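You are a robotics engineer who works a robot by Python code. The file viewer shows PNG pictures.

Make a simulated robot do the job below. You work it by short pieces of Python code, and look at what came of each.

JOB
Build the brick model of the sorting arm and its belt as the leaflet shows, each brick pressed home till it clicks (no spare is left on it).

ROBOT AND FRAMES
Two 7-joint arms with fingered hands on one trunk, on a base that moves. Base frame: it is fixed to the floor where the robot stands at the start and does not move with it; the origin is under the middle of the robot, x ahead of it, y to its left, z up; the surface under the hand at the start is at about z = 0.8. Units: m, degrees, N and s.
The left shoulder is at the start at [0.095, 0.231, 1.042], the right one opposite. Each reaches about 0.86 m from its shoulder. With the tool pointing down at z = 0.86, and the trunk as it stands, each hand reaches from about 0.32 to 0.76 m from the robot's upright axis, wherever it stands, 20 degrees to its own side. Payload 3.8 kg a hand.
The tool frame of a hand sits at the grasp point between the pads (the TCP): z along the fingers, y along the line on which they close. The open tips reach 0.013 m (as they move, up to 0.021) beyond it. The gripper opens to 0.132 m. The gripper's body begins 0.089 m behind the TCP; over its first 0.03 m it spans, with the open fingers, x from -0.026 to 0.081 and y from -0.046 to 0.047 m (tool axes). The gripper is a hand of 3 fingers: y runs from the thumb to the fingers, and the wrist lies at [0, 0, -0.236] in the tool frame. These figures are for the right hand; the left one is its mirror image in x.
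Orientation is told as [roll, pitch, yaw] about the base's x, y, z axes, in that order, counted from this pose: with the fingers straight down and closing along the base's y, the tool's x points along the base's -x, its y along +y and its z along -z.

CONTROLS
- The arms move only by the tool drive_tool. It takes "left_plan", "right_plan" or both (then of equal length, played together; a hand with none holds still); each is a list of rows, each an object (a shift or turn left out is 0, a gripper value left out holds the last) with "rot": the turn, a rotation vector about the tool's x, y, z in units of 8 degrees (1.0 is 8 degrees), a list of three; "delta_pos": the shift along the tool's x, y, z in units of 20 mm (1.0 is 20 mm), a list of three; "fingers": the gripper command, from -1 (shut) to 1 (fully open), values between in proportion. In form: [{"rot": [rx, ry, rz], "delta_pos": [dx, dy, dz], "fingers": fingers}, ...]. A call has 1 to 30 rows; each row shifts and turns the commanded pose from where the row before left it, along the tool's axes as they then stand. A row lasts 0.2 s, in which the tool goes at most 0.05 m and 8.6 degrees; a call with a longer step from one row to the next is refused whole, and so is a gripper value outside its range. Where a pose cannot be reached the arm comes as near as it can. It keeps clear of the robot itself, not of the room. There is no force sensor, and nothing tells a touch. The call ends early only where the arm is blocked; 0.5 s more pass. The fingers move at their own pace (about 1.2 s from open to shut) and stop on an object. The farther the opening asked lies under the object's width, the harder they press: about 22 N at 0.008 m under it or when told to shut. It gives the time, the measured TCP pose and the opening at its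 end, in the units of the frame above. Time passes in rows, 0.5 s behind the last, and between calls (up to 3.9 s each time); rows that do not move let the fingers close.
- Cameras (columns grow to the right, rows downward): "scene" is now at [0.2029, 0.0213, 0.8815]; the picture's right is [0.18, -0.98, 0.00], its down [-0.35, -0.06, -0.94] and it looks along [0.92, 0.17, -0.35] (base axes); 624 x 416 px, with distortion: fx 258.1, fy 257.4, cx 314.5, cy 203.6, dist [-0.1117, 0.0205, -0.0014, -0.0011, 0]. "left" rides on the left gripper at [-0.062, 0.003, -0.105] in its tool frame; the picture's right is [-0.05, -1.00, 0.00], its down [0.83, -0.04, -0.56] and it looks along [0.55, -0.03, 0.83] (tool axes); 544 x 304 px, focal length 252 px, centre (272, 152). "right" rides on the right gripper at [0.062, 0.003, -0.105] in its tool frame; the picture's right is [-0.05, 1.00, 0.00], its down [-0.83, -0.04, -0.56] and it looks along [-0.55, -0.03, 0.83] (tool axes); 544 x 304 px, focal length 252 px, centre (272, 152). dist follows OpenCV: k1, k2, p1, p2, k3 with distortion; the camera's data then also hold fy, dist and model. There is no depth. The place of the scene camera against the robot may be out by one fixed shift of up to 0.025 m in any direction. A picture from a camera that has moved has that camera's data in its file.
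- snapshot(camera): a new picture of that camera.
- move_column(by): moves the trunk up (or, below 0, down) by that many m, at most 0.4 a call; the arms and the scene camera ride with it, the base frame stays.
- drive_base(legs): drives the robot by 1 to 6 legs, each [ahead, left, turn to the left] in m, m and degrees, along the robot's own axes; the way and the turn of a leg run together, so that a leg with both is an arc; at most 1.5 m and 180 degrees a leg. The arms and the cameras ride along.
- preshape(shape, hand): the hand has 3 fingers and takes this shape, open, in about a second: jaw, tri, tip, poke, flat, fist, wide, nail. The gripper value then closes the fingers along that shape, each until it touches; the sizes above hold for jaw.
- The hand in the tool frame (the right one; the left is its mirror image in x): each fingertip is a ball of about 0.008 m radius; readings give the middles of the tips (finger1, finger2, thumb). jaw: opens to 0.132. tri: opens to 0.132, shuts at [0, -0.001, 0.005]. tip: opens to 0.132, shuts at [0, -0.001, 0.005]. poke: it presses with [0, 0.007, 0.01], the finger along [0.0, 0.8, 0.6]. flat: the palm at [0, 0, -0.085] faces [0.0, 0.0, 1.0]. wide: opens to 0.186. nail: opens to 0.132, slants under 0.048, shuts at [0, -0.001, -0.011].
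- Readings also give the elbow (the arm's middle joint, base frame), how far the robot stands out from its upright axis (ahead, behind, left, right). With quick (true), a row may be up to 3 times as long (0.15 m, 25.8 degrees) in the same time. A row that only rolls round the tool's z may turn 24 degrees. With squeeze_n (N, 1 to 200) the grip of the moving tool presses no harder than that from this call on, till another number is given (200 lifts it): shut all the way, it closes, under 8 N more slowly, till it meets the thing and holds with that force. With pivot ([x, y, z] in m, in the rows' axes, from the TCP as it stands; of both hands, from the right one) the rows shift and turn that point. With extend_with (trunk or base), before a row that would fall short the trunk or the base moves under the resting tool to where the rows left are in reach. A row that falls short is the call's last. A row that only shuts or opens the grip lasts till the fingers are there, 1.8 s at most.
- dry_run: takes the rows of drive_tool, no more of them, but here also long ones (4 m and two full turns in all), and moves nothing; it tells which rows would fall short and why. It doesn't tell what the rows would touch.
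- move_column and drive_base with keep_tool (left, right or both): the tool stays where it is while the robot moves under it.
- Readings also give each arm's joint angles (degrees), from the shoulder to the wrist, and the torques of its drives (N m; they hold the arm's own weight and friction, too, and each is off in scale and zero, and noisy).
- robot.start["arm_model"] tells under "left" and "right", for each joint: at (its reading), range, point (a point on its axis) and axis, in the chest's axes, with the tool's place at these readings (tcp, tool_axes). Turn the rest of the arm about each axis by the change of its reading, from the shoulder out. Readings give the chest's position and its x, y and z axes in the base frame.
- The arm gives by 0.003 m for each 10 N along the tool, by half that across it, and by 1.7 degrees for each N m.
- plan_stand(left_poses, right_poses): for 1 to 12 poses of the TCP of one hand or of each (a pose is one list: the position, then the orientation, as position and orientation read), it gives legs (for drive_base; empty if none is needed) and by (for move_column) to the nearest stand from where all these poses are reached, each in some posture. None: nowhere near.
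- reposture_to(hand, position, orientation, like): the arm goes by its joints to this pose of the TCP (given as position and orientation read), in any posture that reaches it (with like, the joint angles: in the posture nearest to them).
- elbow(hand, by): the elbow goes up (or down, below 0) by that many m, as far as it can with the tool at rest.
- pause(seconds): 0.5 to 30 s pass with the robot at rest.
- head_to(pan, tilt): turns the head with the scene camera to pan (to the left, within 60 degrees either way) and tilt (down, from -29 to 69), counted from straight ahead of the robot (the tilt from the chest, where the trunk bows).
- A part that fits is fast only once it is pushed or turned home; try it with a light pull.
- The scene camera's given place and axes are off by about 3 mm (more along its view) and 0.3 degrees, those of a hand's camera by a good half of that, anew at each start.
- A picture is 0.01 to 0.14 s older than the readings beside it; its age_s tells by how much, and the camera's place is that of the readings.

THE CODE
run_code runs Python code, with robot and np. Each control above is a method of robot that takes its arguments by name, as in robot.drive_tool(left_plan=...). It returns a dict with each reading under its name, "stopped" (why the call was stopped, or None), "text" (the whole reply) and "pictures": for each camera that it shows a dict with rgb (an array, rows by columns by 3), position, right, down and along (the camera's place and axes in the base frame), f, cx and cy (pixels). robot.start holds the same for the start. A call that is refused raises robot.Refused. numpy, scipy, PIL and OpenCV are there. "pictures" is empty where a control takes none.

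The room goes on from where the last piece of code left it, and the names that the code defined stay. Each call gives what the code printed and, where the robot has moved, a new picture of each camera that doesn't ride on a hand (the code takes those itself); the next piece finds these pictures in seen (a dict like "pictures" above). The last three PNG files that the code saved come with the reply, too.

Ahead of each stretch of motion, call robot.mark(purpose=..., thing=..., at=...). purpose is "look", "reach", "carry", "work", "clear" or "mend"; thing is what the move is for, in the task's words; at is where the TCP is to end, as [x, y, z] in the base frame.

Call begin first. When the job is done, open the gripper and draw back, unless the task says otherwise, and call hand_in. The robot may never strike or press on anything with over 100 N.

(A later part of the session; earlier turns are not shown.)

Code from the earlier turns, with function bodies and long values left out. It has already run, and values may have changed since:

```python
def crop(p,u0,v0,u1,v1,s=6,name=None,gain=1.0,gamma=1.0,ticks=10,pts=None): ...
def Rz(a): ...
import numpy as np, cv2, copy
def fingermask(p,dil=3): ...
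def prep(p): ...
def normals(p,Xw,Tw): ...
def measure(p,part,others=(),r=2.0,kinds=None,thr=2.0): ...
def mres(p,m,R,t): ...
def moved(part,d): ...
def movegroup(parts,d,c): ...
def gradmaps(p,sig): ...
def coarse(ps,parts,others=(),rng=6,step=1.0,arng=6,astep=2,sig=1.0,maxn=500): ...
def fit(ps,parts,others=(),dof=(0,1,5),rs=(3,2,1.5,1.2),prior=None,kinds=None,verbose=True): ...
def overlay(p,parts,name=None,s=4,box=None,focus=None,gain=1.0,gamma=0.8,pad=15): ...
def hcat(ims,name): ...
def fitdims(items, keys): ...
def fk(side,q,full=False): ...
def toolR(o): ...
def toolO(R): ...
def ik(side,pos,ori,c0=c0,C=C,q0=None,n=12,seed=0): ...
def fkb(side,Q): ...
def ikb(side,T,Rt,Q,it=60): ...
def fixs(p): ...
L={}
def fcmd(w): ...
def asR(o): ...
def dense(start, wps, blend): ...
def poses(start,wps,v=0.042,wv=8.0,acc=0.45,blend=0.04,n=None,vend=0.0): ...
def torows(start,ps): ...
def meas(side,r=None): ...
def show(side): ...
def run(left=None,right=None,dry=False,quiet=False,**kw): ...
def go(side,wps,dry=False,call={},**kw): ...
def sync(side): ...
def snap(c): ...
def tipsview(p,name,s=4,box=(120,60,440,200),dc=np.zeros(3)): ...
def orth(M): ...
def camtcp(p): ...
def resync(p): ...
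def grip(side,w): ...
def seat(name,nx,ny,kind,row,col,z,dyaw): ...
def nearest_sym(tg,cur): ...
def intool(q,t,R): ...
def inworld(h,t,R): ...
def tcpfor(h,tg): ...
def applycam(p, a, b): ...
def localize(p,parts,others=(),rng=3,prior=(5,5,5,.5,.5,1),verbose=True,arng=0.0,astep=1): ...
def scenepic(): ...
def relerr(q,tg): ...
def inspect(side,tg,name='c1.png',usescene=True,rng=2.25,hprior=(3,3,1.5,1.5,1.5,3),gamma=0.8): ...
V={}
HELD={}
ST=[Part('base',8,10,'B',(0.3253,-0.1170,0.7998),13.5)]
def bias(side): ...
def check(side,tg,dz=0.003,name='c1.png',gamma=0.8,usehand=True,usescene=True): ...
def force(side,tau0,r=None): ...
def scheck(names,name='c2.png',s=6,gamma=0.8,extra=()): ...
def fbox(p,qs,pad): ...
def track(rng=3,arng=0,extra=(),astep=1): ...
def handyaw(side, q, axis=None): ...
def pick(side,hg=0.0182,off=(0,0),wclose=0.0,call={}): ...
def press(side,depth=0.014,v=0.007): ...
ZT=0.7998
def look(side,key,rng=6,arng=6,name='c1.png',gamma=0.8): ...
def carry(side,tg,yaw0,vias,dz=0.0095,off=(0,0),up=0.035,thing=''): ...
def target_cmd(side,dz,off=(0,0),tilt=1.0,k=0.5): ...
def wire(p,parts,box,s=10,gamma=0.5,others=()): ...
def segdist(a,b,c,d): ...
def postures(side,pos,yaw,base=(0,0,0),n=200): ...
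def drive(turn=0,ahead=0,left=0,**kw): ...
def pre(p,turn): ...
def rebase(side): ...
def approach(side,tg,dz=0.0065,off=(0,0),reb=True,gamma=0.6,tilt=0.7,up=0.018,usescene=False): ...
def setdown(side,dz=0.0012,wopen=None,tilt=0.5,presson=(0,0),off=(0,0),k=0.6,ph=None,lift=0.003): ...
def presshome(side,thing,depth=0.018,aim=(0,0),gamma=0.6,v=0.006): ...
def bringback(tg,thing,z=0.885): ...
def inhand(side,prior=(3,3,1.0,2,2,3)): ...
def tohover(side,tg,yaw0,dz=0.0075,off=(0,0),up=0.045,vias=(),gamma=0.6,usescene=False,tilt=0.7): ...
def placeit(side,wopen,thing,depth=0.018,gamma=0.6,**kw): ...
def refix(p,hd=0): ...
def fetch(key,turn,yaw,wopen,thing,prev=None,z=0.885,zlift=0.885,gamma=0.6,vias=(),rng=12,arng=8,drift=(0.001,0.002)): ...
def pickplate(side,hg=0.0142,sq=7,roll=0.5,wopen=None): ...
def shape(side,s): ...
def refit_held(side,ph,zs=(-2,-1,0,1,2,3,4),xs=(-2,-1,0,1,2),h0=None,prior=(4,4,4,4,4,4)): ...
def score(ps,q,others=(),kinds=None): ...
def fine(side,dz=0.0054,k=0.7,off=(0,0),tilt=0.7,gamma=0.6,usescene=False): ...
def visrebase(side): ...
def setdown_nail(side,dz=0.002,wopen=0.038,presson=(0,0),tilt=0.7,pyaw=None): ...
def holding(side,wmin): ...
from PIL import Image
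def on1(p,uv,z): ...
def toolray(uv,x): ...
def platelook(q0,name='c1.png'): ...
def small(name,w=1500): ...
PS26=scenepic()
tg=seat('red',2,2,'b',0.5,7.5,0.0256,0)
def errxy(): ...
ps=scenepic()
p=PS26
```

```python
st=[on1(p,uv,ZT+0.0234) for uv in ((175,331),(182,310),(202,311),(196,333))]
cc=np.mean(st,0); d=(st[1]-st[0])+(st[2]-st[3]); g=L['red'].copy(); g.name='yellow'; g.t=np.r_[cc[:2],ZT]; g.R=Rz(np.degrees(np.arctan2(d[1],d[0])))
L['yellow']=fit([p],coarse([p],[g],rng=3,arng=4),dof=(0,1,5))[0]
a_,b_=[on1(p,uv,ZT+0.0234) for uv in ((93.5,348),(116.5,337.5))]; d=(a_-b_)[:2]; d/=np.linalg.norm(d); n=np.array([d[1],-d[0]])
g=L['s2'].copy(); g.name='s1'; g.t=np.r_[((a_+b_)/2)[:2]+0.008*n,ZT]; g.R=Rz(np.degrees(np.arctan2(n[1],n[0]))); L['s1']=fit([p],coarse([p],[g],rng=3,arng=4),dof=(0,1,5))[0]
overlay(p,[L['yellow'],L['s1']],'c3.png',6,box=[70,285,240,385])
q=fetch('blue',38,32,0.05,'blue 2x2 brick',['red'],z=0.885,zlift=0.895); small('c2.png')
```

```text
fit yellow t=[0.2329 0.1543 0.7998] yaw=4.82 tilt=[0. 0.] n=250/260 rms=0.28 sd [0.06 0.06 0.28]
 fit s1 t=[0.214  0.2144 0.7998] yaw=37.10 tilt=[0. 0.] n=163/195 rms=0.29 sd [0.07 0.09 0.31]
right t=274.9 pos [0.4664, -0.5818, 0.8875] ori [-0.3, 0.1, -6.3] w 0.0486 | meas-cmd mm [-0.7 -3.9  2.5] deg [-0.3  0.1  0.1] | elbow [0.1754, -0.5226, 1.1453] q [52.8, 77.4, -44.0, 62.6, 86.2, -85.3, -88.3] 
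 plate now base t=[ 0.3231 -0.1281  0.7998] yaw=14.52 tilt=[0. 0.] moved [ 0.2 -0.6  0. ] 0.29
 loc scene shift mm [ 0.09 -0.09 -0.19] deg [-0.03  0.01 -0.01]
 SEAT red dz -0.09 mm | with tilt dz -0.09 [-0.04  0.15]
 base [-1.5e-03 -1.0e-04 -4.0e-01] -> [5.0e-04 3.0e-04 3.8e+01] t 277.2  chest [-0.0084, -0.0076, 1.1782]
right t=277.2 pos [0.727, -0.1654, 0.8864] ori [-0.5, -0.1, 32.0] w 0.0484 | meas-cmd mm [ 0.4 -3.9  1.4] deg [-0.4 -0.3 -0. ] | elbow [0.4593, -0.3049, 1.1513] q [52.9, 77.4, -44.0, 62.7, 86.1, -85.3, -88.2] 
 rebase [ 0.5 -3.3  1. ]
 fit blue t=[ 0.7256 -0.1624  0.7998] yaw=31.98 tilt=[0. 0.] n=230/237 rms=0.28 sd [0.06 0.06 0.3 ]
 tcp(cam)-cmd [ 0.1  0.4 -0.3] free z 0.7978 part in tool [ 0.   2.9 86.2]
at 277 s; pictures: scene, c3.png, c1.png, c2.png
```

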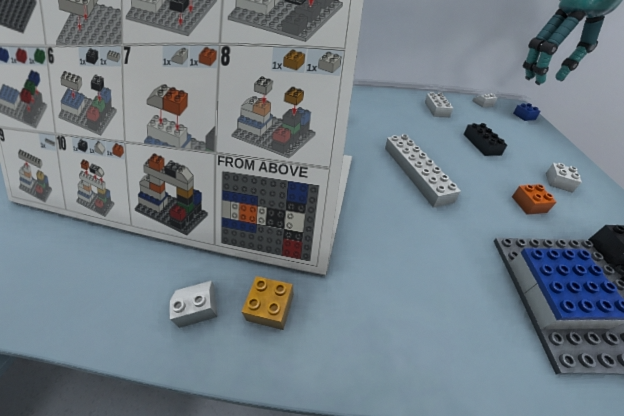

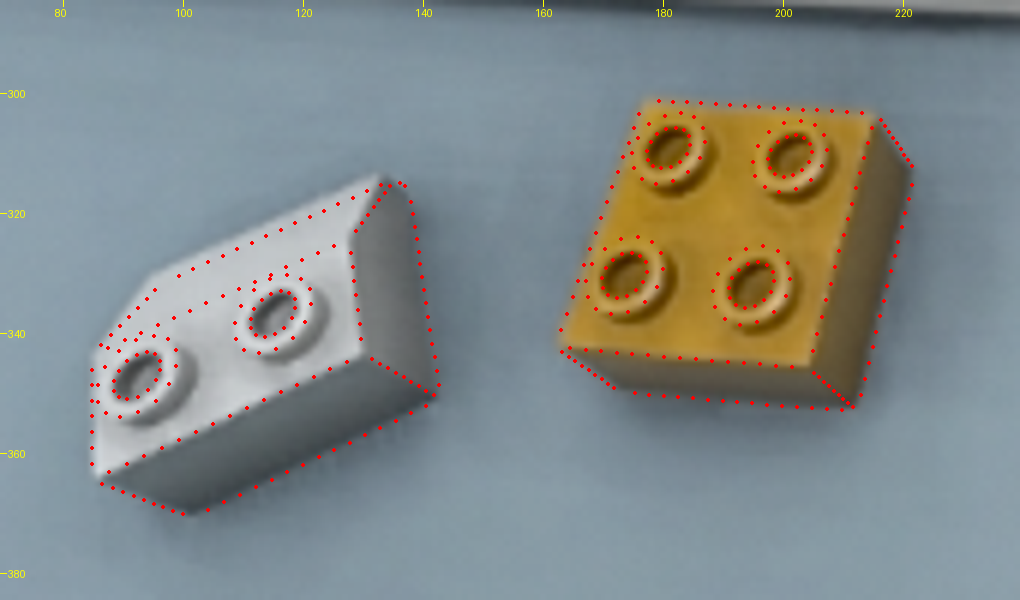

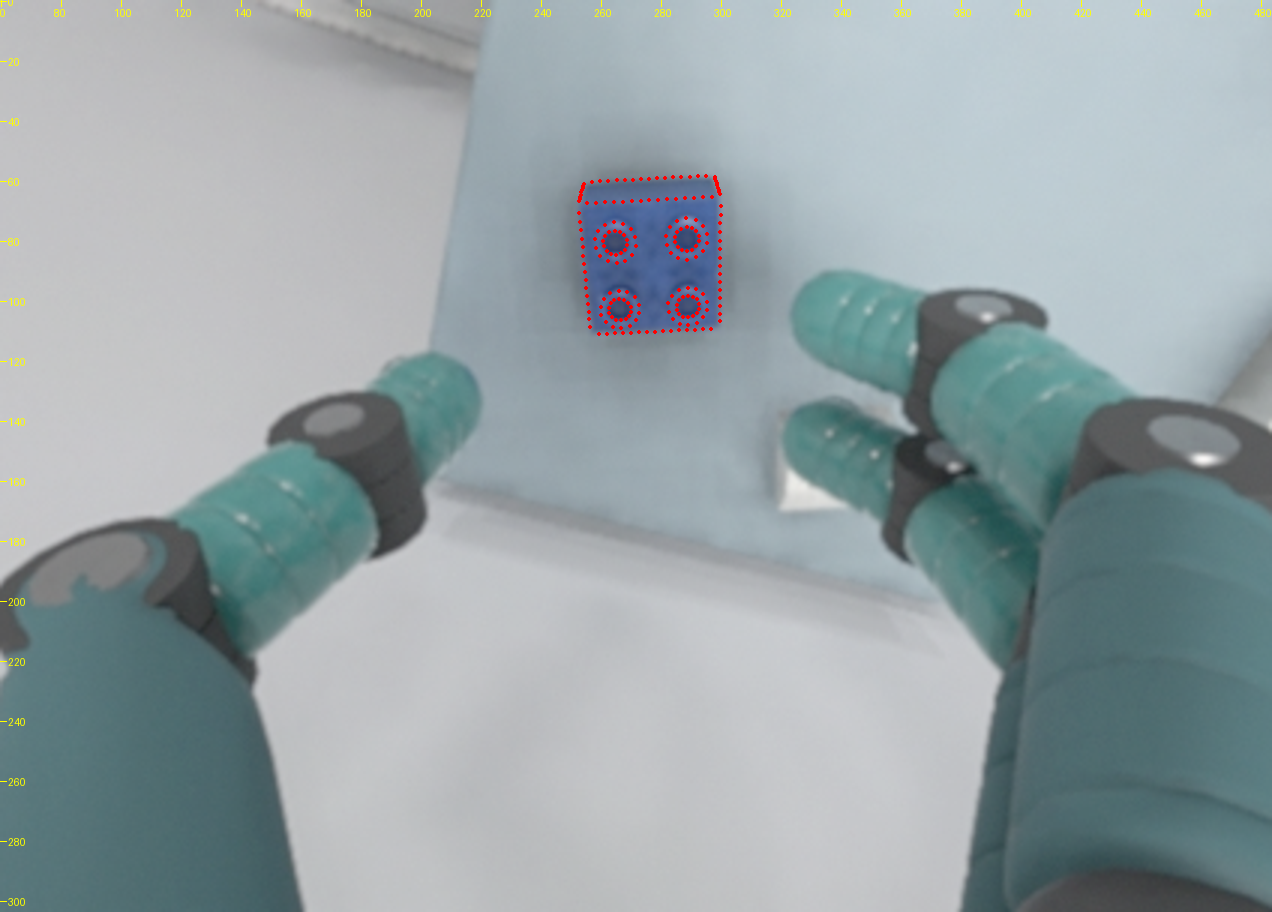

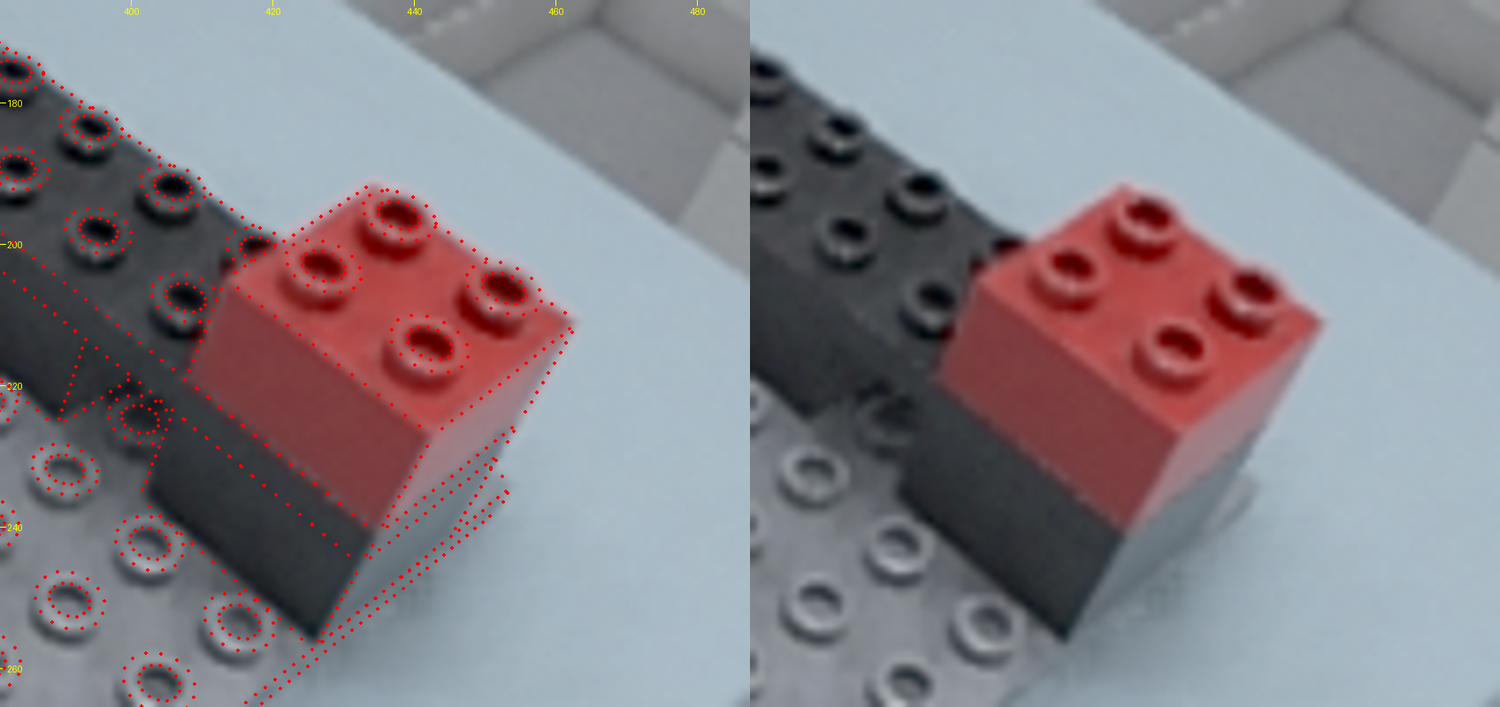

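```python
def gripok(xmax=2.2):
    h=HELD['right']; ok=abs(h.t[0])<xmax*1e-3 and np.abs(np.degrees(h.R[:2,2])).max()<2.5
    if not ok: raise RuntimeError('grip off centre')
g=pick('right',hg=0.0175,wclose=0.021); overlay(V['gph'],[g],'c3.png',3,box=[120,0,420,260],gamma=0.6); gripok()
tg=seat('blue',2,2,'b',6.5,7.5,0.0256,0); bringback(tg,'blue 2x2 brick'); holding('right',0.026)
tg=seat('blue',2,2,'b',6.5,7.5,0.0256,0); q=tohover('right',tg,14,dz=0.0075,up=0.045,usescene=True); small('c1.png')
```

```text
right t=280.5 pos [0.7246, -0.1649, 0.8191] ori [-0.4, 0.0, 32.1] w 0.028 | meas-cmd mm [-1.  -2.5  1.8] deg [-0.3 -0.2  0.1] | elbow [0.4627, -0.2976, 1.1161] q [48.7, 72.1, -44.8, 58.6, 83.8, -78.8, -89.6] 
 tips [[0.0117, 0.0223, 0.0053], [-0.0123, 0.0221, 0.0052], [-0.0001, -0.0213, 0.0041]]
 fit blue t=[ 0.7253 -0.1644  0.8006] yaw=32.68 tilt=[-0.06  0.29] n=192/202 rms=0.27 sd [0.2  0.12 0.27 0.31 0.3  0.27]
 held [-0.59 -0.34 17.14] [ 0.02 -0.1 ]
right t=282.0 pos [0.7242, -0.1629, 0.8867] ori [-0.4, 0.1, 31.9] w 0.028 | meas-cmd mm [-1.4 -0.5  1.7] deg [-0.4 -0.1 -0.1] | elbow [0.4618, -0.3058, 1.148] q [52.0, 77.3, -42.4, 63.6, 85.3, -85.9, -87.6] 
 base [5.0e-04 4.0e-04 3.8e+01] -> [0.0039 0.0016 0.1   ] t 284.3  chest [-0.0104, -0.0002, 1.1778]
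right t=284.3 pos [0.4722, -0.5741, 0.8859] ori [-0.3, -0.1, -5.8] w 0.0279 | meas-cmd mm [-3.9 -1.8  0.9] deg [-0.3 -0.1  0.1] | elbow [0.1772, -0.5238, 1.1468] q [52.0, 77.2, -42.4, 63.5, 85.3, -85.9, -87.6] 
 rebase [-3.4 -1.2  1.2]
 plate now base t=[ 0.3231 -0.1281  0.7998] yaw=14.53 tilt=[0. 0.] moved [-0.1 -0.   0. ] 0.01
 in hand [-1.08 -0.56 17.72] tilt [-0.32  0.21]
right t=287.6 pos [0.3807, -0.1637, 0.8553] ori [0.1, -0.1, 14.0] w 0.0279 | meas-cmd mm [ 0.2 -1.4 -1.7] deg [-0.1  0.1 -0.1] | elbow [0.2581, -0.4329, 1.0674] q [59.0, 52.6, -53.9, 118.3, 70.7, -96.3, -32.2] 
 loc right shift mm [-0.25  0.37  1.06] deg [-0.08  0.15 -0.02]
 hand only: err v,w,z mm [-0.99 -0.22  5.89] deg [-0.01 -0.   -0.1 ]
 loc scene shift mm [ 0.06 -0.16 -0.26] deg [-0.03  0.04 -0.04]
 fit blue t=[ 0.3801 -0.163   0.8382] yaw=14.55 tilt=[ 0.15 -0.08] n=317/336 rms=0.33 sd [0.15 0.16 0.15 0.42 0.29 0.26]
 both     : err v,w,z mm [-1.52 -0.11  6.81] deg [0.12 0.13 0.02]
 in hand [-0.56 -0.33 16.68] change [ 0.52  0.23 -1.04] [-0.15  0.03 -0.16]
 tcp(vis)-cmd [-1.08 -0.59 -2.13] [ 0.03  0.01 -0.13]
at 288 s; pictures: scene, c3.png, c1.png
```

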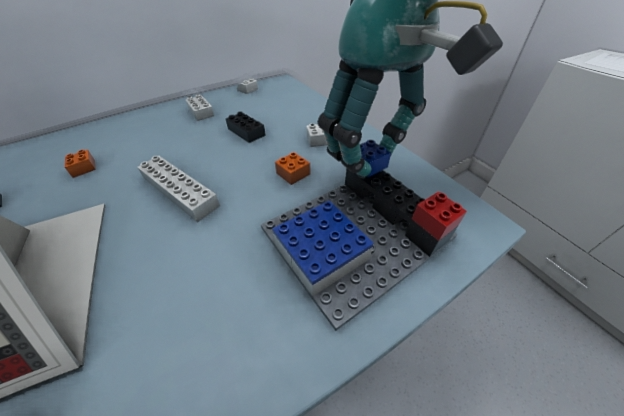

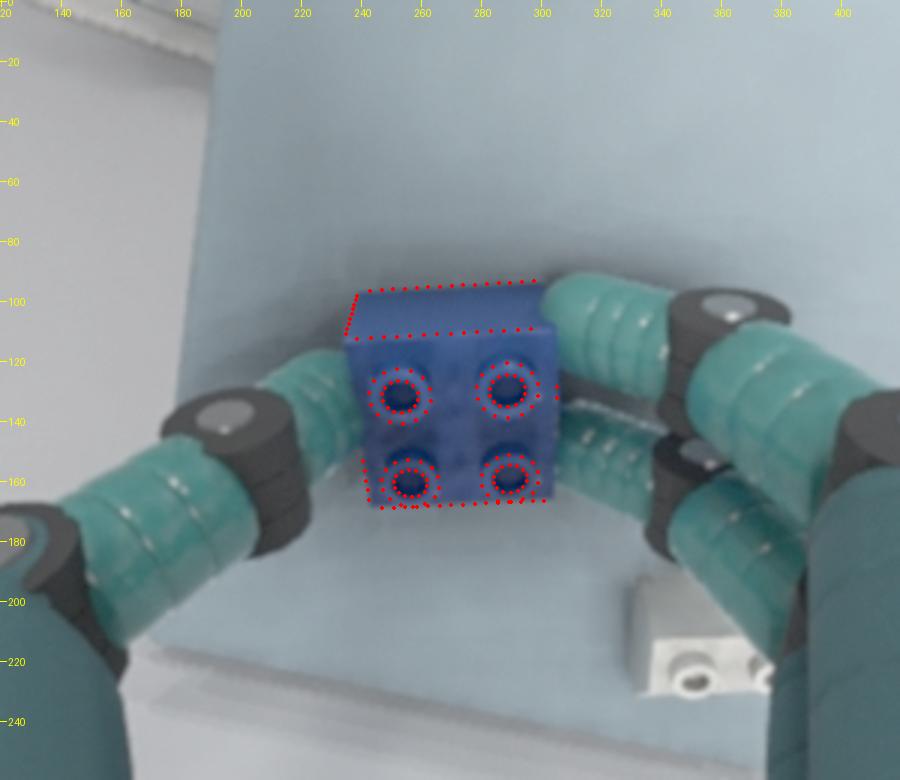

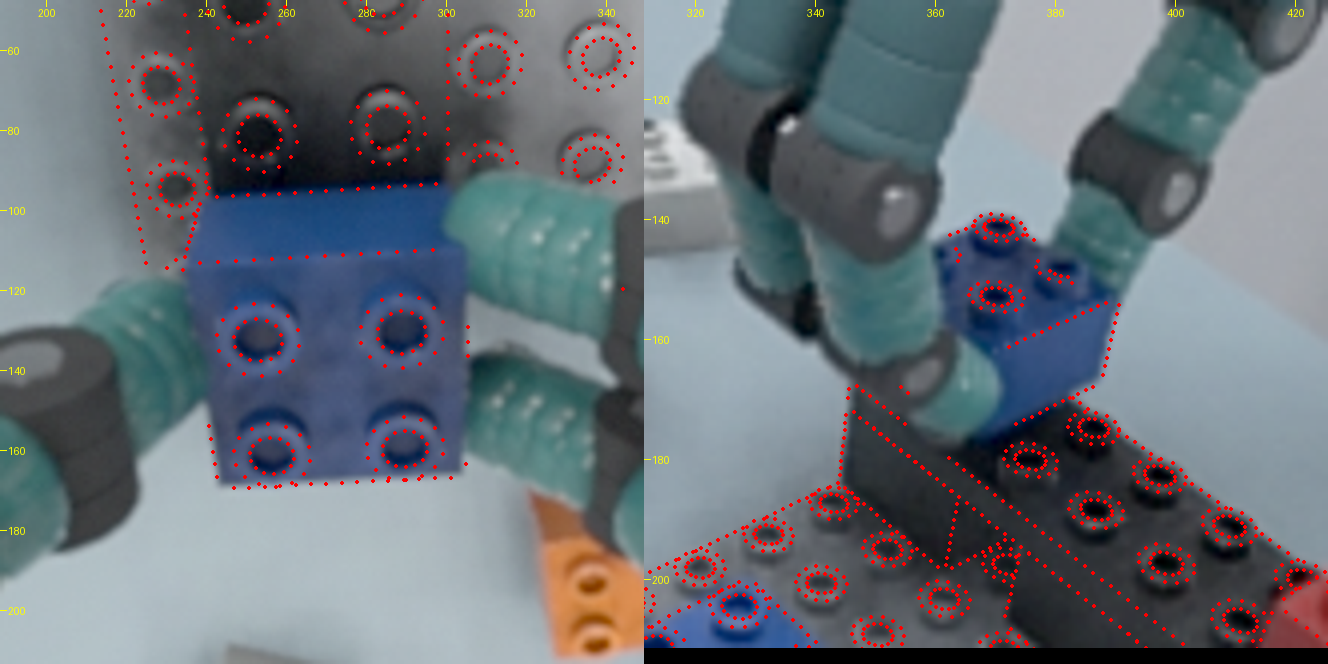

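```python
q=fine('right',dz=0.0056,k=0.8,usescene=True)
if errxy()<0.9:
    visrebase('right'); q=placeit('right',0.042,'blue 2x2 brick',depth=0.0185)
small('c1.png'); small('c3.png')
```

```text
right t=288.1 pos [0.3813, -0.1624, 0.8545] ori [0.1, -0.1, 14.0] w 0.0279 | meas-cmd mm [-0.5 -0.5 -1. ] deg [-0.   0.2 -0.1] | elbow [0.2627, -0.4364, 1.0678] q [59.0, 52.4, -54.1, 117.9, 70.5, -96.2, -32.4] 
 loc right shift mm [ 1.56 -0.36  1.08] deg [-0.21  0.07 -0.03]
 hand only: err v,w,z mm [ 0.05 -0.2   5.17] deg [-0.1   0.15  0.04]
 loc scene shift mm [ 0.13 -0.15 -0.22] deg [-0.02  0.03 -0.05]
 fit blue t=[ 0.3816 -0.1628  0.8368] yaw=14.55 tilt=[0.1  0.28] n=315/333 rms=0.29 sd [0.15 0.14 0.15 0.38 0.28 0.27]
 both     : err v,w,z mm [-0.02 -0.23  5.36] deg [-0.24  0.16  0.03]
 in hand [-0.58 -0.51 16.8 ] change [-0.03 -0.18  0.12] [ 0.36  0.02 -0.03]
 tcp(vis)-cmd [-0.9  -0.54 -1.9 ] [ 0.08  0.13 -0.13]
right t=293.5 pos [0.3816, -0.1633, 0.8726] ori [-0.4, 0.1, 14.0] w 0.0 | meas-cmd mm [-0.   1.2 -1.6] deg [-0.4  0.  -0.1] | elbow [0.2641, -0.4373, 1.0787] q [60.7, 52.9, -52.8, 118.6, 73.0, -98.2, -31.7] 
 CHECK blue z0 3.5 err mm [ 0.36 -0.19  2.93] deg [-0.22  0.7  -0.18] | tcp above seat [-0.5 -0.7 40.9] tcp(vis)-cmd [-0.4  1.2 -1.9]
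 recentre [ 0.2 -0.7 -0. ]
right t=295.2 pos [0.3808, -0.1643, 0.8669] ori [-0.5, -0.5, 14.2] w 0.0 | meas-cmd mm [-1.1  0.9 17. ] deg [-0.4 -0.6  0.1] | elbow [0.263, -0.4354, 1.0715] q [59.9, 52.7, -53.5, 118.2, 71.3, -97.2, -32.4] 
 force [-4.2 -3.2 40. ] [[0.0127, 0.0012, 0.0039], [-0.0119, 0.0001, 0.0019], [-0.0004, -0.0019, 0.0]]
 CHECK blue z0 0.0 err mm [ 0.48 -0.26 -0.35] deg [-0.24  0.71  0.01] | tcp above seat [-0.1 -1.1 33. ] tcp(vis)-cmd [-0.2  1.5 14.5]
 tip centre above part top: 10.9 (10.0-10.9 when home)
at 295 s; pictures: scene, c3.png, c1.png
```

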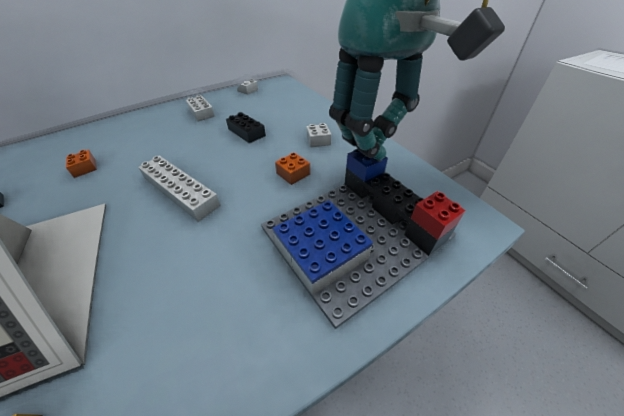

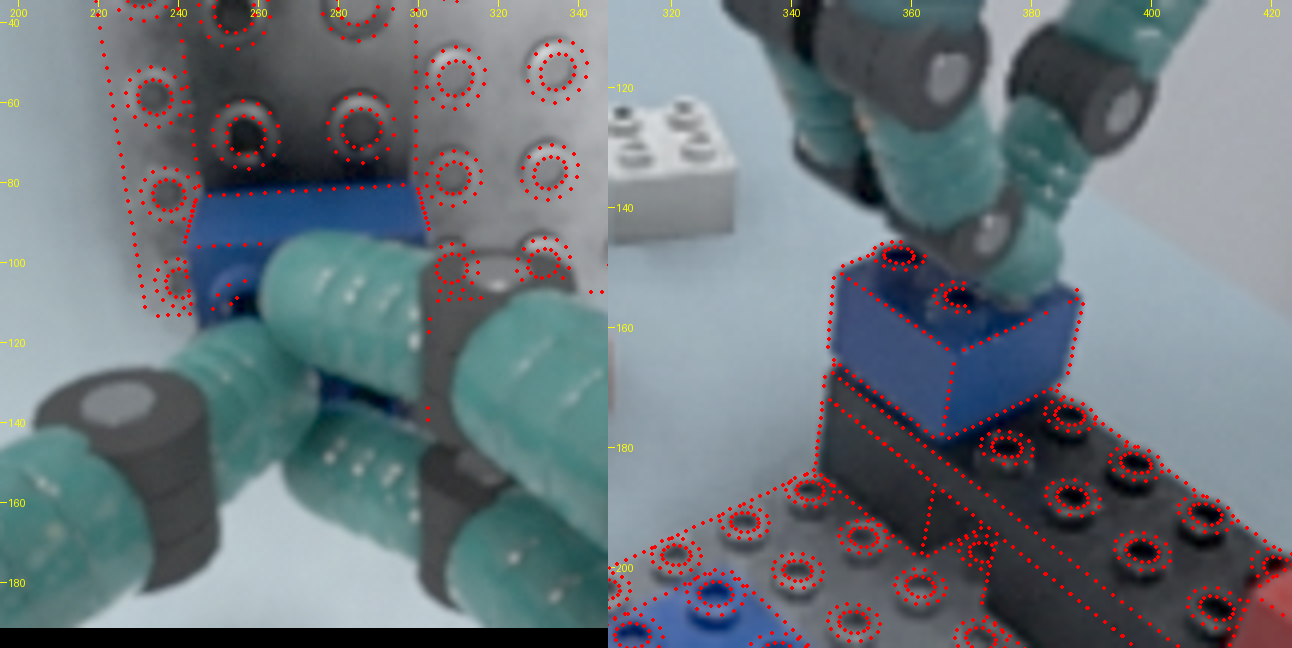

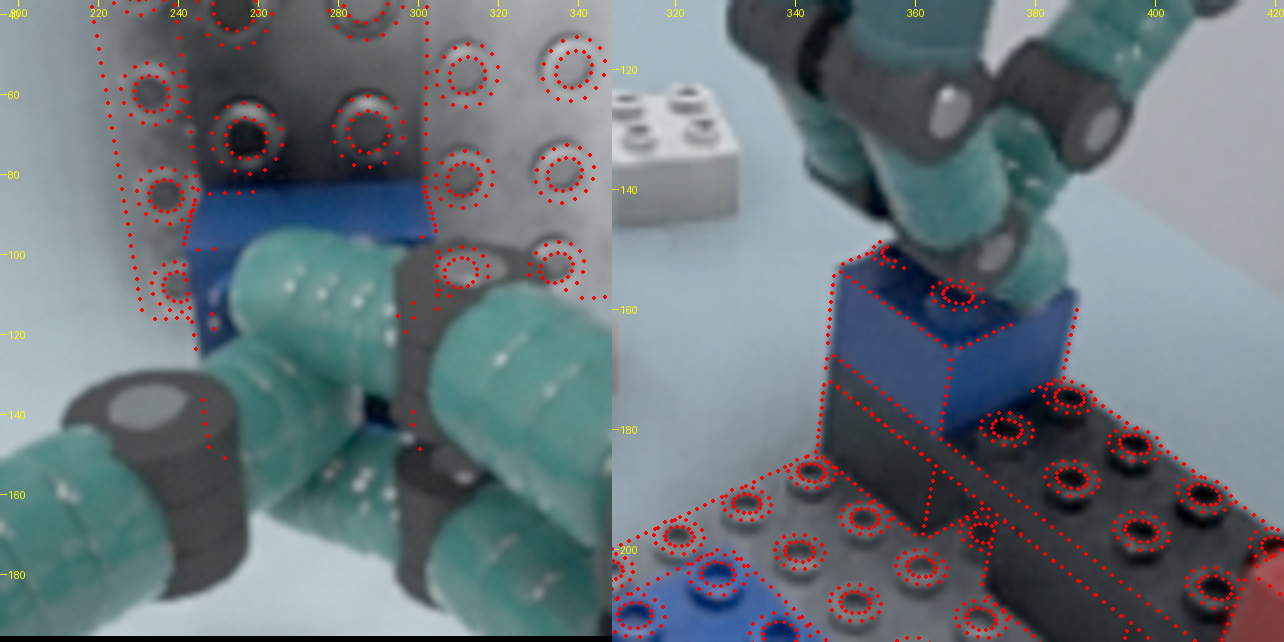

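```python
ST.append(V['tg'])
for th in (70,76):
  for z in (0.885,0.817):
    o=postures('right',np.r_[L['green'].t[:2],z],60.7,base=(0,0,th)); print(th,z,len(o))
    for a in o[::max(1,len(o)//6)]: print('   ',round(a[0],3),np.round(a[1],2),np.round(a[2]))
```

```text
70 0.885 192
    0.075 [0.49 0.1  1.05] [  54.   46.  -11.   66.   48. -108.  -74.]
    0.118 [0.52 0.08 1.12] [ 62.  60. -43.  67.  75. -93. -66.]
    0.136 [0.53 0.08 1.15] [ 69.  65. -59.  67.  86. -85. -65.]
    0.149 [0.53 0.08 1.17] [ 76.  67. -72.  67.  93. -79. -64.]
    0.16 [0.53 0.09 1.2 ] [ 83.  68. -85.  68. 100. -74. -65.]
    0.171 [0.52 0.09 1.22] [ 90.  68. -99.  67. 108. -69. -66.]
70 0.817 193
    0.076 [0.47 0.1  1.02] [  50.   40.   -8.   61.   41. -102.  -79.]
    0.102 [0.51 0.08 1.09] [ 59.  57. -46.  62.  73. -85. -68.]
    0.113 [0.52 0.08 1.12] [ 65.  60. -61.  62.  83. -78. -66.]
    0.123 [0.52 0.09 1.14] [ 71.  62. -75.  62.  92. -72. -66.]
    0.132 [0.52 0.1  1.16] [ 78.  63. -88.  62. 101. -67. -67.]
    0.139 [0.52 0.11 1.18] [ 83.  63. -99.  62. 108. -63. -68.]
    0.141 [0.48 0.16 1.24] [ 102.   54. -141.   62.  144.  -48.  -81.]
76 0.885 193
    0.079 [0.5  0.09 1.04] [  44.   52.   -4.   74.   50. -110.  -72.]
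    0.124 [0.54 0.07 1.12] [ 53.  69. -37.  74.  78. -92. -63.]
    0.143 [0.54 0.08 1.16] [ 62.  75. -57.  75.  88. -83. -62.]
    0.157 [0.54 0.08 1.19] [ 72.  78. -73.  75.  96. -76. -62.]
    0.167 [0.54 0.09 1.21] [ 80.  78. -87.  75. 102. -71. -63.]
    0.176 [0.53 0.1  1.23] [  89.   78. -101.   75.  108.  -66.  -64.]
    0.177 [0.5  0.14 1.29] [ 113.   69. -145.   74.  137.  -50.  -76.]
76 0.817 193
    0.083 [0.48 0.09 1.01] [  41.   46.   -3.   69.   44. -103.  -75.]
    0.109 [0.53 0.08 1.09] [ 49.  65. -40.  70.  75. -84. -64.]
    0.123 [0.54 0.09 1.13] [ 59.  71. -60.  70.  87. -75. -63.]
    0.133 [0.54 0.09 1.16] [ 67.  73. -75.  71.  95. -69. -63.]
    0.14 [0.54 0.1  1.18] [ 74.  73. -88.  71. 101. -64. -64.]
    0.149 [0.53 0.11 1.2 ] [  82.   73. -102.   71.  109.  -59.  -65.]
    0.15 [0.49 0.16 1.25] [ 103.   64. -142.   70.  139.  -44.  -78.]
at 295 s; pictures: none, as the robot has not moved
```

```python
q=fetch('green',72,60.7,0.05,'green 2x2 brick',['blue'],z=0.885,zlift=0.895,drift=(-0.001,0.001)); small('c2.png')
Image.fromarray(V['ph']['rgb']).resize((544*2,304*2),Image.LANCZOS).save('c3.png'); PHG=V['ph']
```

```text
right t=298.0 pos [0.5333, -0.4289, 0.888] ori [0.0, 0.2, -11.1] w 0.0498 | meas-cmd mm [-0.7  1.2  3. ] deg [0.  0.2 0.1] | elbow [0.2388, -0.4788, 1.1211] q [61.6, 64.3, -44.7, 69.8, 78.0, -91.4, -63.8] 
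 plate now base t=[ 0.3232 -0.1283  0.7998] yaw=14.52 tilt=[0. 0.] moved [ 0.2 -0.2  0. ] -0.01
 loc scene shift mm [ 0.08 -0.08 -0.15] deg [-0.01 -0.01 -0.02]
 SEAT blue dz 0.03 mm | with tilt dz 0.04 [-0.32  0.28]
 base [0.0039 0.0016 0.1   ] -> [-4.00e-04  1.70e-03  7.23e+01] t 301.3  chest [-0.0035, -0.0101, 1.1777]
right t=301.3 pos [0.5726, 0.3745, 0.8867] ori [-0.4, 0.3, 60.9] w 0.0501 | meas-cmd mm [-0.1  0.1  1.7] deg [-0.5 -0.2 -0.1] | elbow [0.5274, 0.0803, 1.1229] q [61.5, 64.3, -44.7, 70.0, 77.8, -91.4, -63.5] 
 rebase [-0.   0.5  0.9]
 fit green t=[0.5793 0.3707 0.7998] yaw=150.52 tilt=[0. 0.] n=226/238 rms=0.24 sd [0.06 0.06 0.26]
 tcp(cam)-cmd [ 0.1  0.3 -0.6] free z 0.7982 part in tool [ 0.4 -7.8 86.1]
at 301 s; pictures: scene, c2.png, c1.png, c3.png
```

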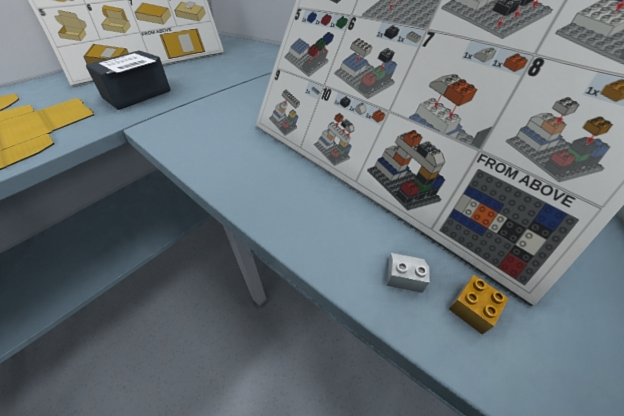

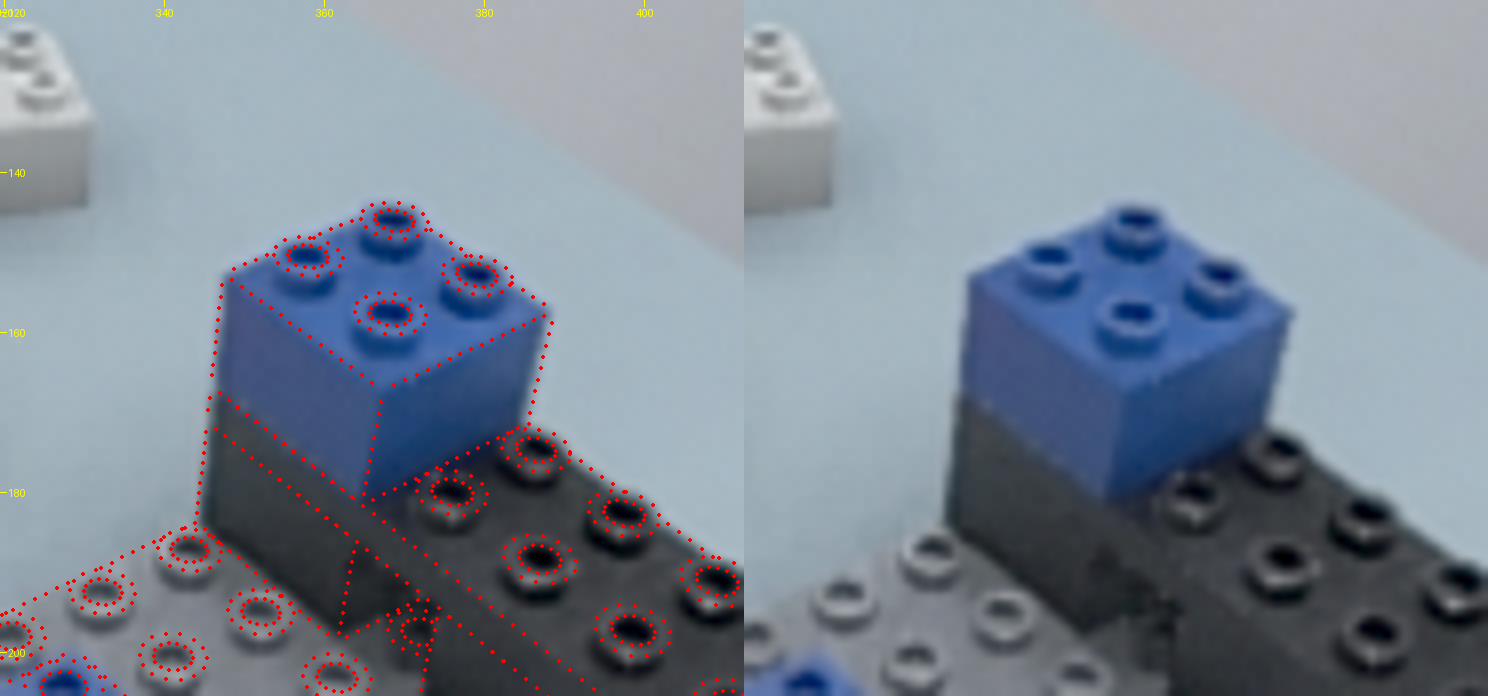

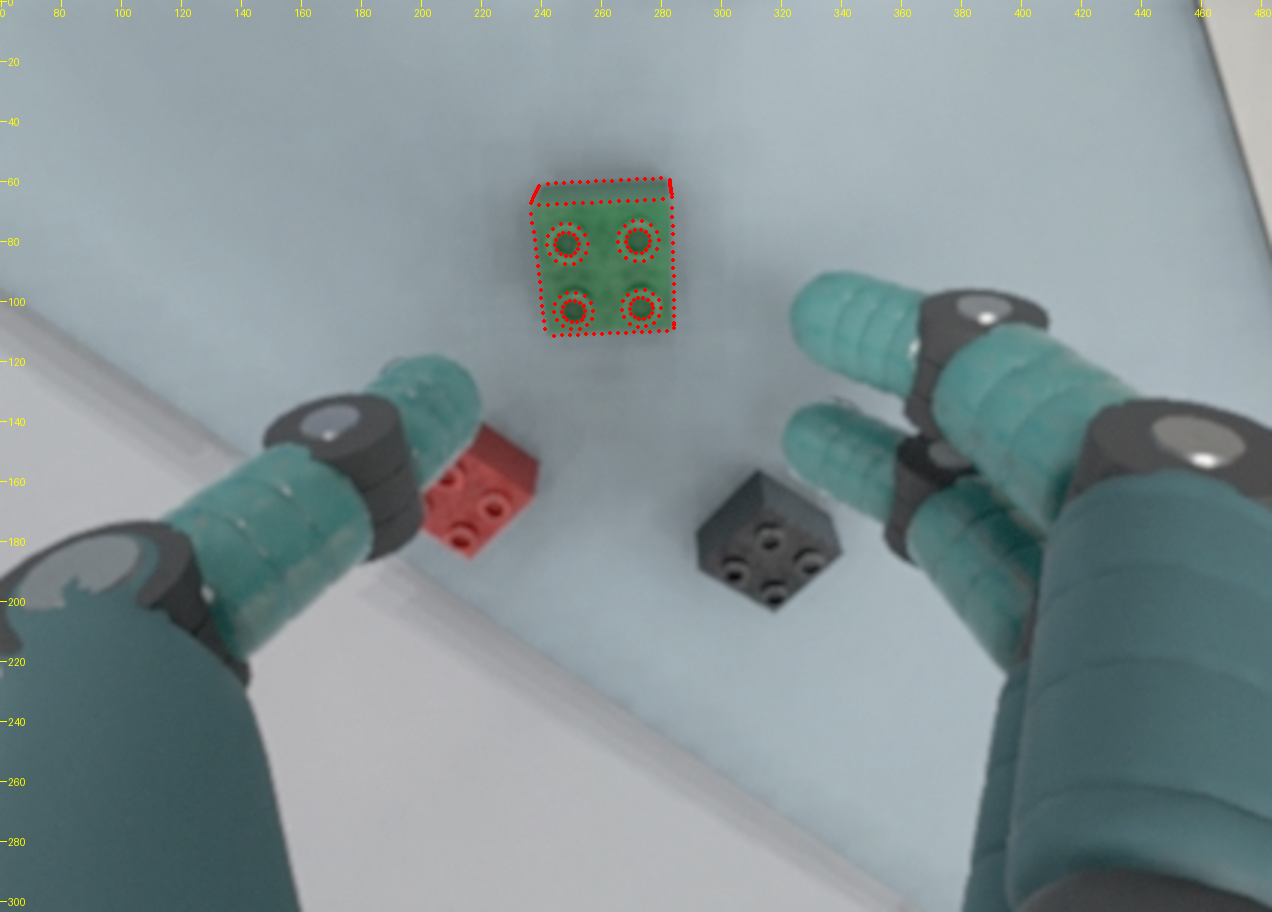

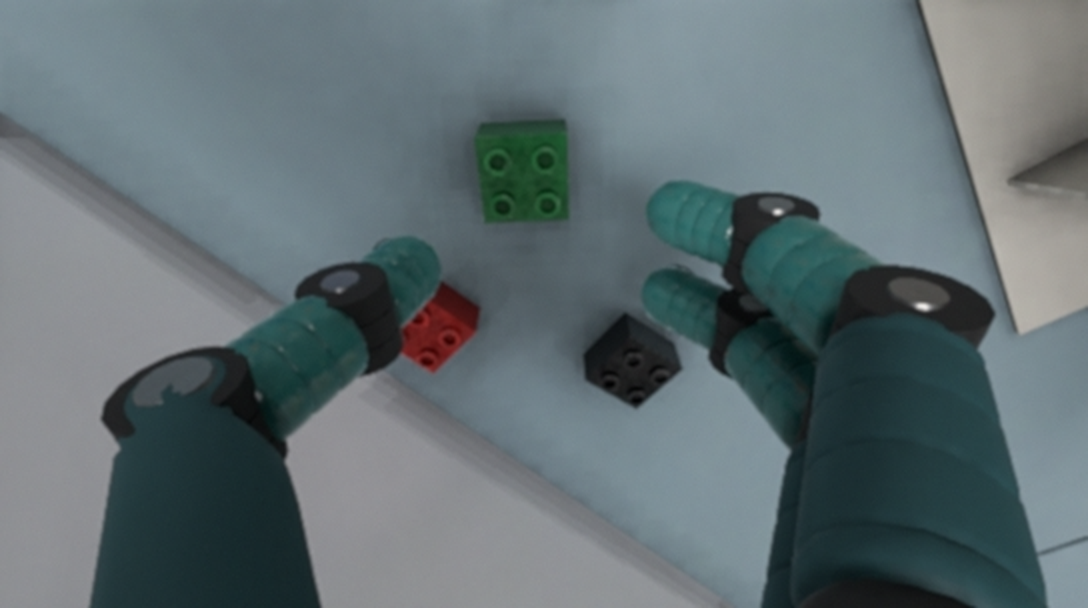

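```python
def from4(p,name,uvs,rng=3):
    st=[on1(p,uv,ZT+0.0234) for uv in uvs]; cc=np.mean(st,0); d=(st[1]-st[0])+(st[2]-st[3]); g=L['red'].copy(); g.name=name; g.t=np.r_[cc[:2],ZT]; g.R=Rz(np.degrees(np.arctan2(d[1],d[0])))
    L[name]=fit([p],coarse([p],[g],rng=rng,arng=6),dof=(0,1,5))[0]; return L[name]
from4(PHG,'k5',((305,191),(317,180),(330,187),(318,198)))
g=pick('right',hg=0.0175,wclose=0.021); overlay(V['gph'],[g],'c3.png',3,box=[120,0,420,260],gamma=0.6); gripok()
tg=seat('green',2,2,'b',3.5,7.5,0.0256,0); bringback(tg,'green 2x2 brick',z=0.892); holding('right',0.026)
tg=seat('green',2,2,'b',3.5,7.5,0.0256,0); q=tohover('right',tg,14,dz=0.0075,up=0.048,off=(0.0008,0),usescene=True); small('c1.png')
```

```text
fit k5 t=[0.587  0.4724 0.7998] yaw=-158.21 tilt=[0. 0.] n=233/259 rms=0.34 sd [0.09 0.12 0.39]
right t=304.5 pos [0.5793, 0.3699, 0.8187] ori [-0.3, 0.1, 60.3] w 0.03 | meas-cmd mm [-0.  -0.8  1.4] deg [-0.2 -0.2 -0.2] | elbow [0.5186, 0.0803, 1.0902] q [56.9, 60.3, -45.9, 64.9, 75.0, -84.4, -66.1] 
 tips [[0.0116, 0.0214, 0.0046], [-0.0117, 0.0216, 0.0055], [-0.0002, -0.0212, 0.003]]
 fit green t=[0.5791 0.3709 0.8017] yaw=150.89 tilt=[-0.37  0.26] n=187/200 rms=0.31 sd [0.19 0.16 0.29 0.29 0.35 0.3 ]
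 held [-0.83 -0.47 16.74] [0.15 0.23]
right t=305.9 pos [0.5789, 0.3721, 0.8923] ori [-0.3, 0.1, 60.3] w 0.03 | meas-cmd mm [-0.4  1.4  0.3] deg [-0.2 -0.2 -0.2] | elbow [0.5319, 0.0759, 1.1208] q [61.2, 64.6, -43.3, 69.6, 77.5, -92.3, -64.0] 
 base [-4.00e-04  1.70e-03  7.23e+01] -> [-0.0003  0.0004 -0.3   ] t 309.2  chest [-0.0111, 0.0007, 1.1772]
right t=309.2 pos [0.5268, -0.4401, 0.8928] ori [-0.1, 0.1, -12.1] w 0.03 | meas-cmd mm [1.6 2.3 0.8] deg [-0.1  0.1  0. ] | elbow [0.2329, -0.4838, 1.1252] q [61.2, 64.6, -43.2, 69.6, 77.5, -92.3, -64.1] 
 rebase [ 2.6  1.7 -0.2]
 plate now base t=[ 0.3231 -0.1281  0.7998] yaw=14.52 tilt=[0. 0.] moved [-0.1  0.1  0. ] 0.0
 in hand [-1.47 -0.72 17.13] tilt [0.1  0.67]
right t=312.9 pos [0.3359, -0.1742, 0.8564] ori [0.5, 0.1, 14.1] w 0.0279 | meas-cmd mm [ 1.3  0.  -0. ] deg [ 0.   0.  -0.1] | elbow [0.235, -0.4544, 1.061] q [53.8, 55.0, -51.3, 127.3, 69.9, -98.1, -28.7] 
 loc right shift mm [ 0.52 -0.89  1.77] deg [-0.17  0.19  0.02]
 hand only: err v,w,z mm [ 1.08 -0.32  7.44] deg [-0.06 -0.9  -0.2 ]
 loc scene shift mm [ 0.16 -0.16 -0.3 ] deg [-0.06  0.01 -0.03]
 fit green t=[ 0.3361 -0.1746  0.8391] yaw=104.42 tilt=[-0.86 -0.42] n=301/344 rms=0.30 sd [0.13 0.14 0.14 0.38 0.26 0.27]
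 both     : err v,w,z mm [ 0.94 -0.21  7.75] deg [ 0.2  -0.94 -0.1 ]
 in hand [-1.19 -0.79 16.53] change [ 0.28 -0.07 -0.6 ] [-0.31 -0.74  0.07]
 tcp(vis)-cmd [ 0.19 -0.07 -0.75] [ 0.13 -0.15 -0.03]
at 313 s; pictures: scene, c3.png, c1.png
```

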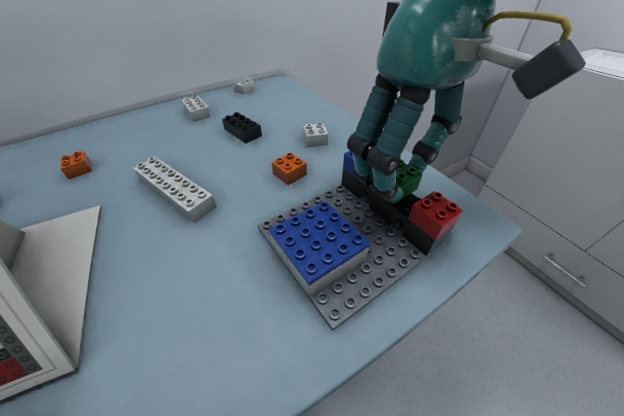

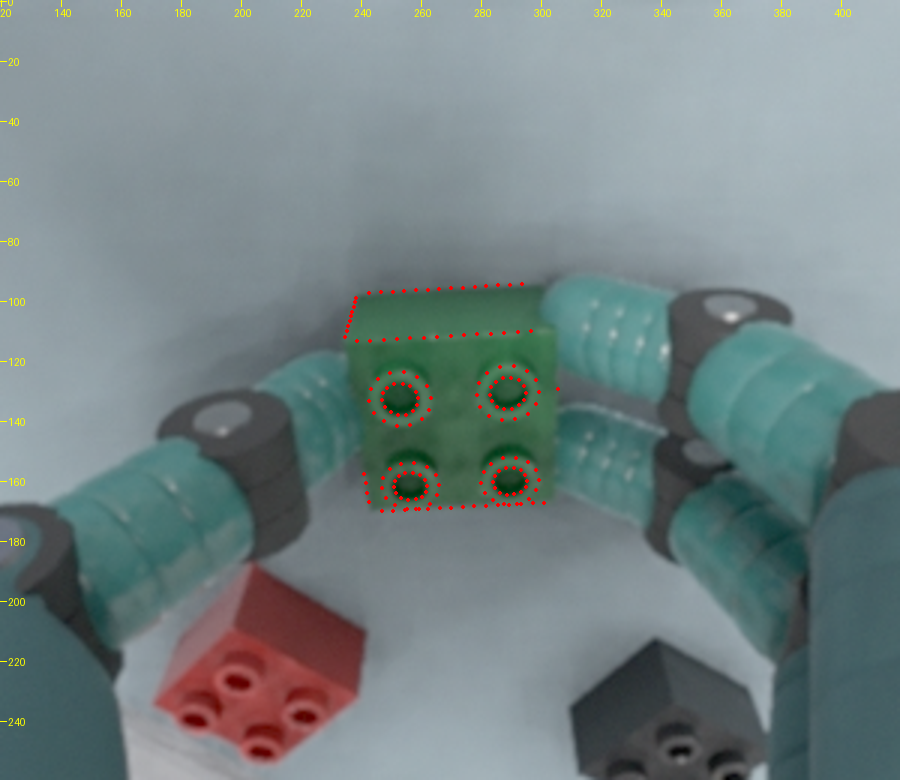

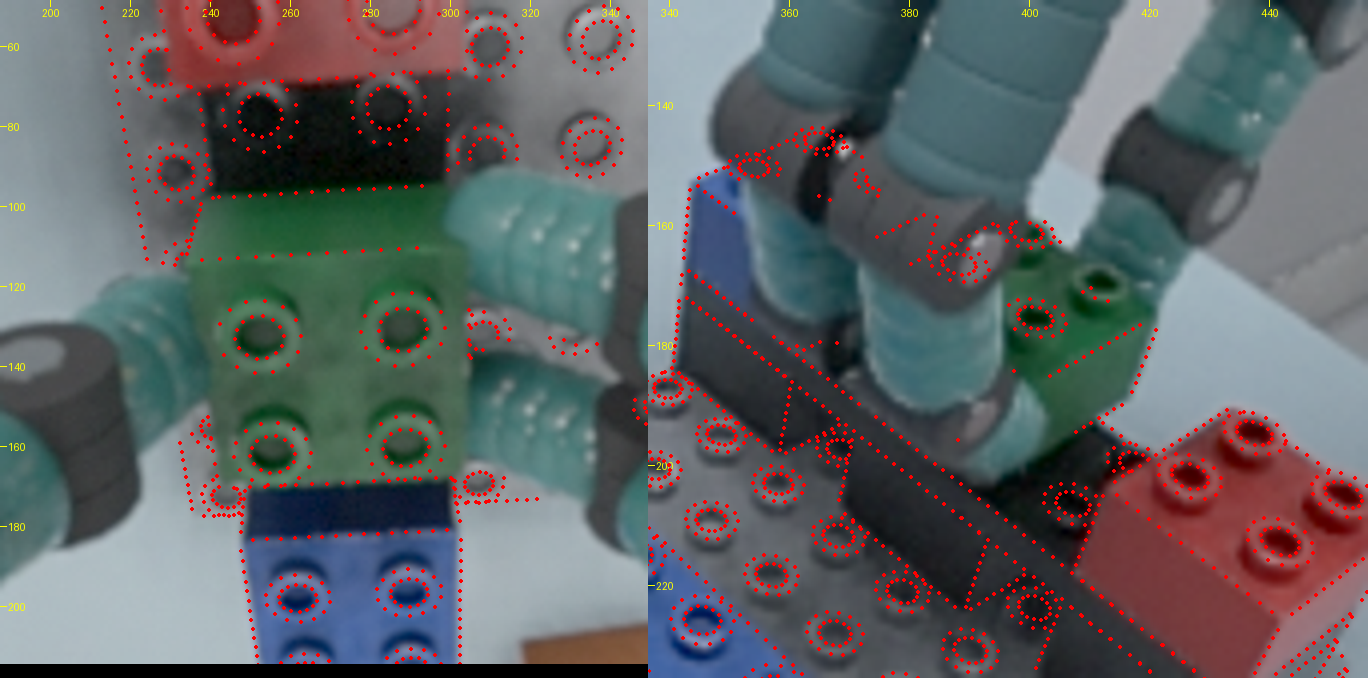

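```python
q=placeit('right',0.042,'green 2x2 brick',depth=0.0185); small('c1.png'); small('c3.png')
```

```text
right t=318.5 pos [0.3346, -0.1762, 0.8733] ori [0.2, 0.4, 14.1] w 0.0001 | meas-cmd mm [-0.4  0.3 -0.9] deg [ 0.1  0.4 -0.2] | elbow [0.2386, -0.4563, 1.069] q [55.6, 55.6, -49.9, 128.1, 72.8, -100.0, -27.8] 
 CHECK green z0 3.5 err mm [ 0.24 -0.1   3.32] deg [ 0.18 -1.36  0.08] | tcp above seat [-0.  -1.2 42.2] tcp(vis)-cmd [ 0.4  0.7 -0.6]
 recentre [-0.4 -0.3 -0. ]
right t=320.4 pos [0.3364, -0.1754, 0.8653] ori [0.3, -0.4, 14.1] w 0.0001 | meas-cmd mm [ 1.8  1.4 15.4] deg [ 0.4 -0.3 -0.2] | elbow [0.2374, -0.4549, 1.0642] q [54.4, 55.3, -50.8, 127.6, 70.5, -98.6, -28.4] 
 force [-1.6  0.7 34.8] [[0.0119, 0.0011, 0.0027], [-0.0121, 0.0024, 0.0011], [0.0004, -0.0004, 0.0012]]
 CHECK green z0 0.0 err mm [ 0.28 -0.16 -0.19] deg [0.28 0.43 0.29] | tcp above seat [ 1.1  0.5 31.9] tcp(vis)-cmd [ 1.4  2.9 13.4]
 tip centre above part top: 10.8 (10.0-10.9 when home)
at 320 s; pictures: scene, c3.png, c1.png
```

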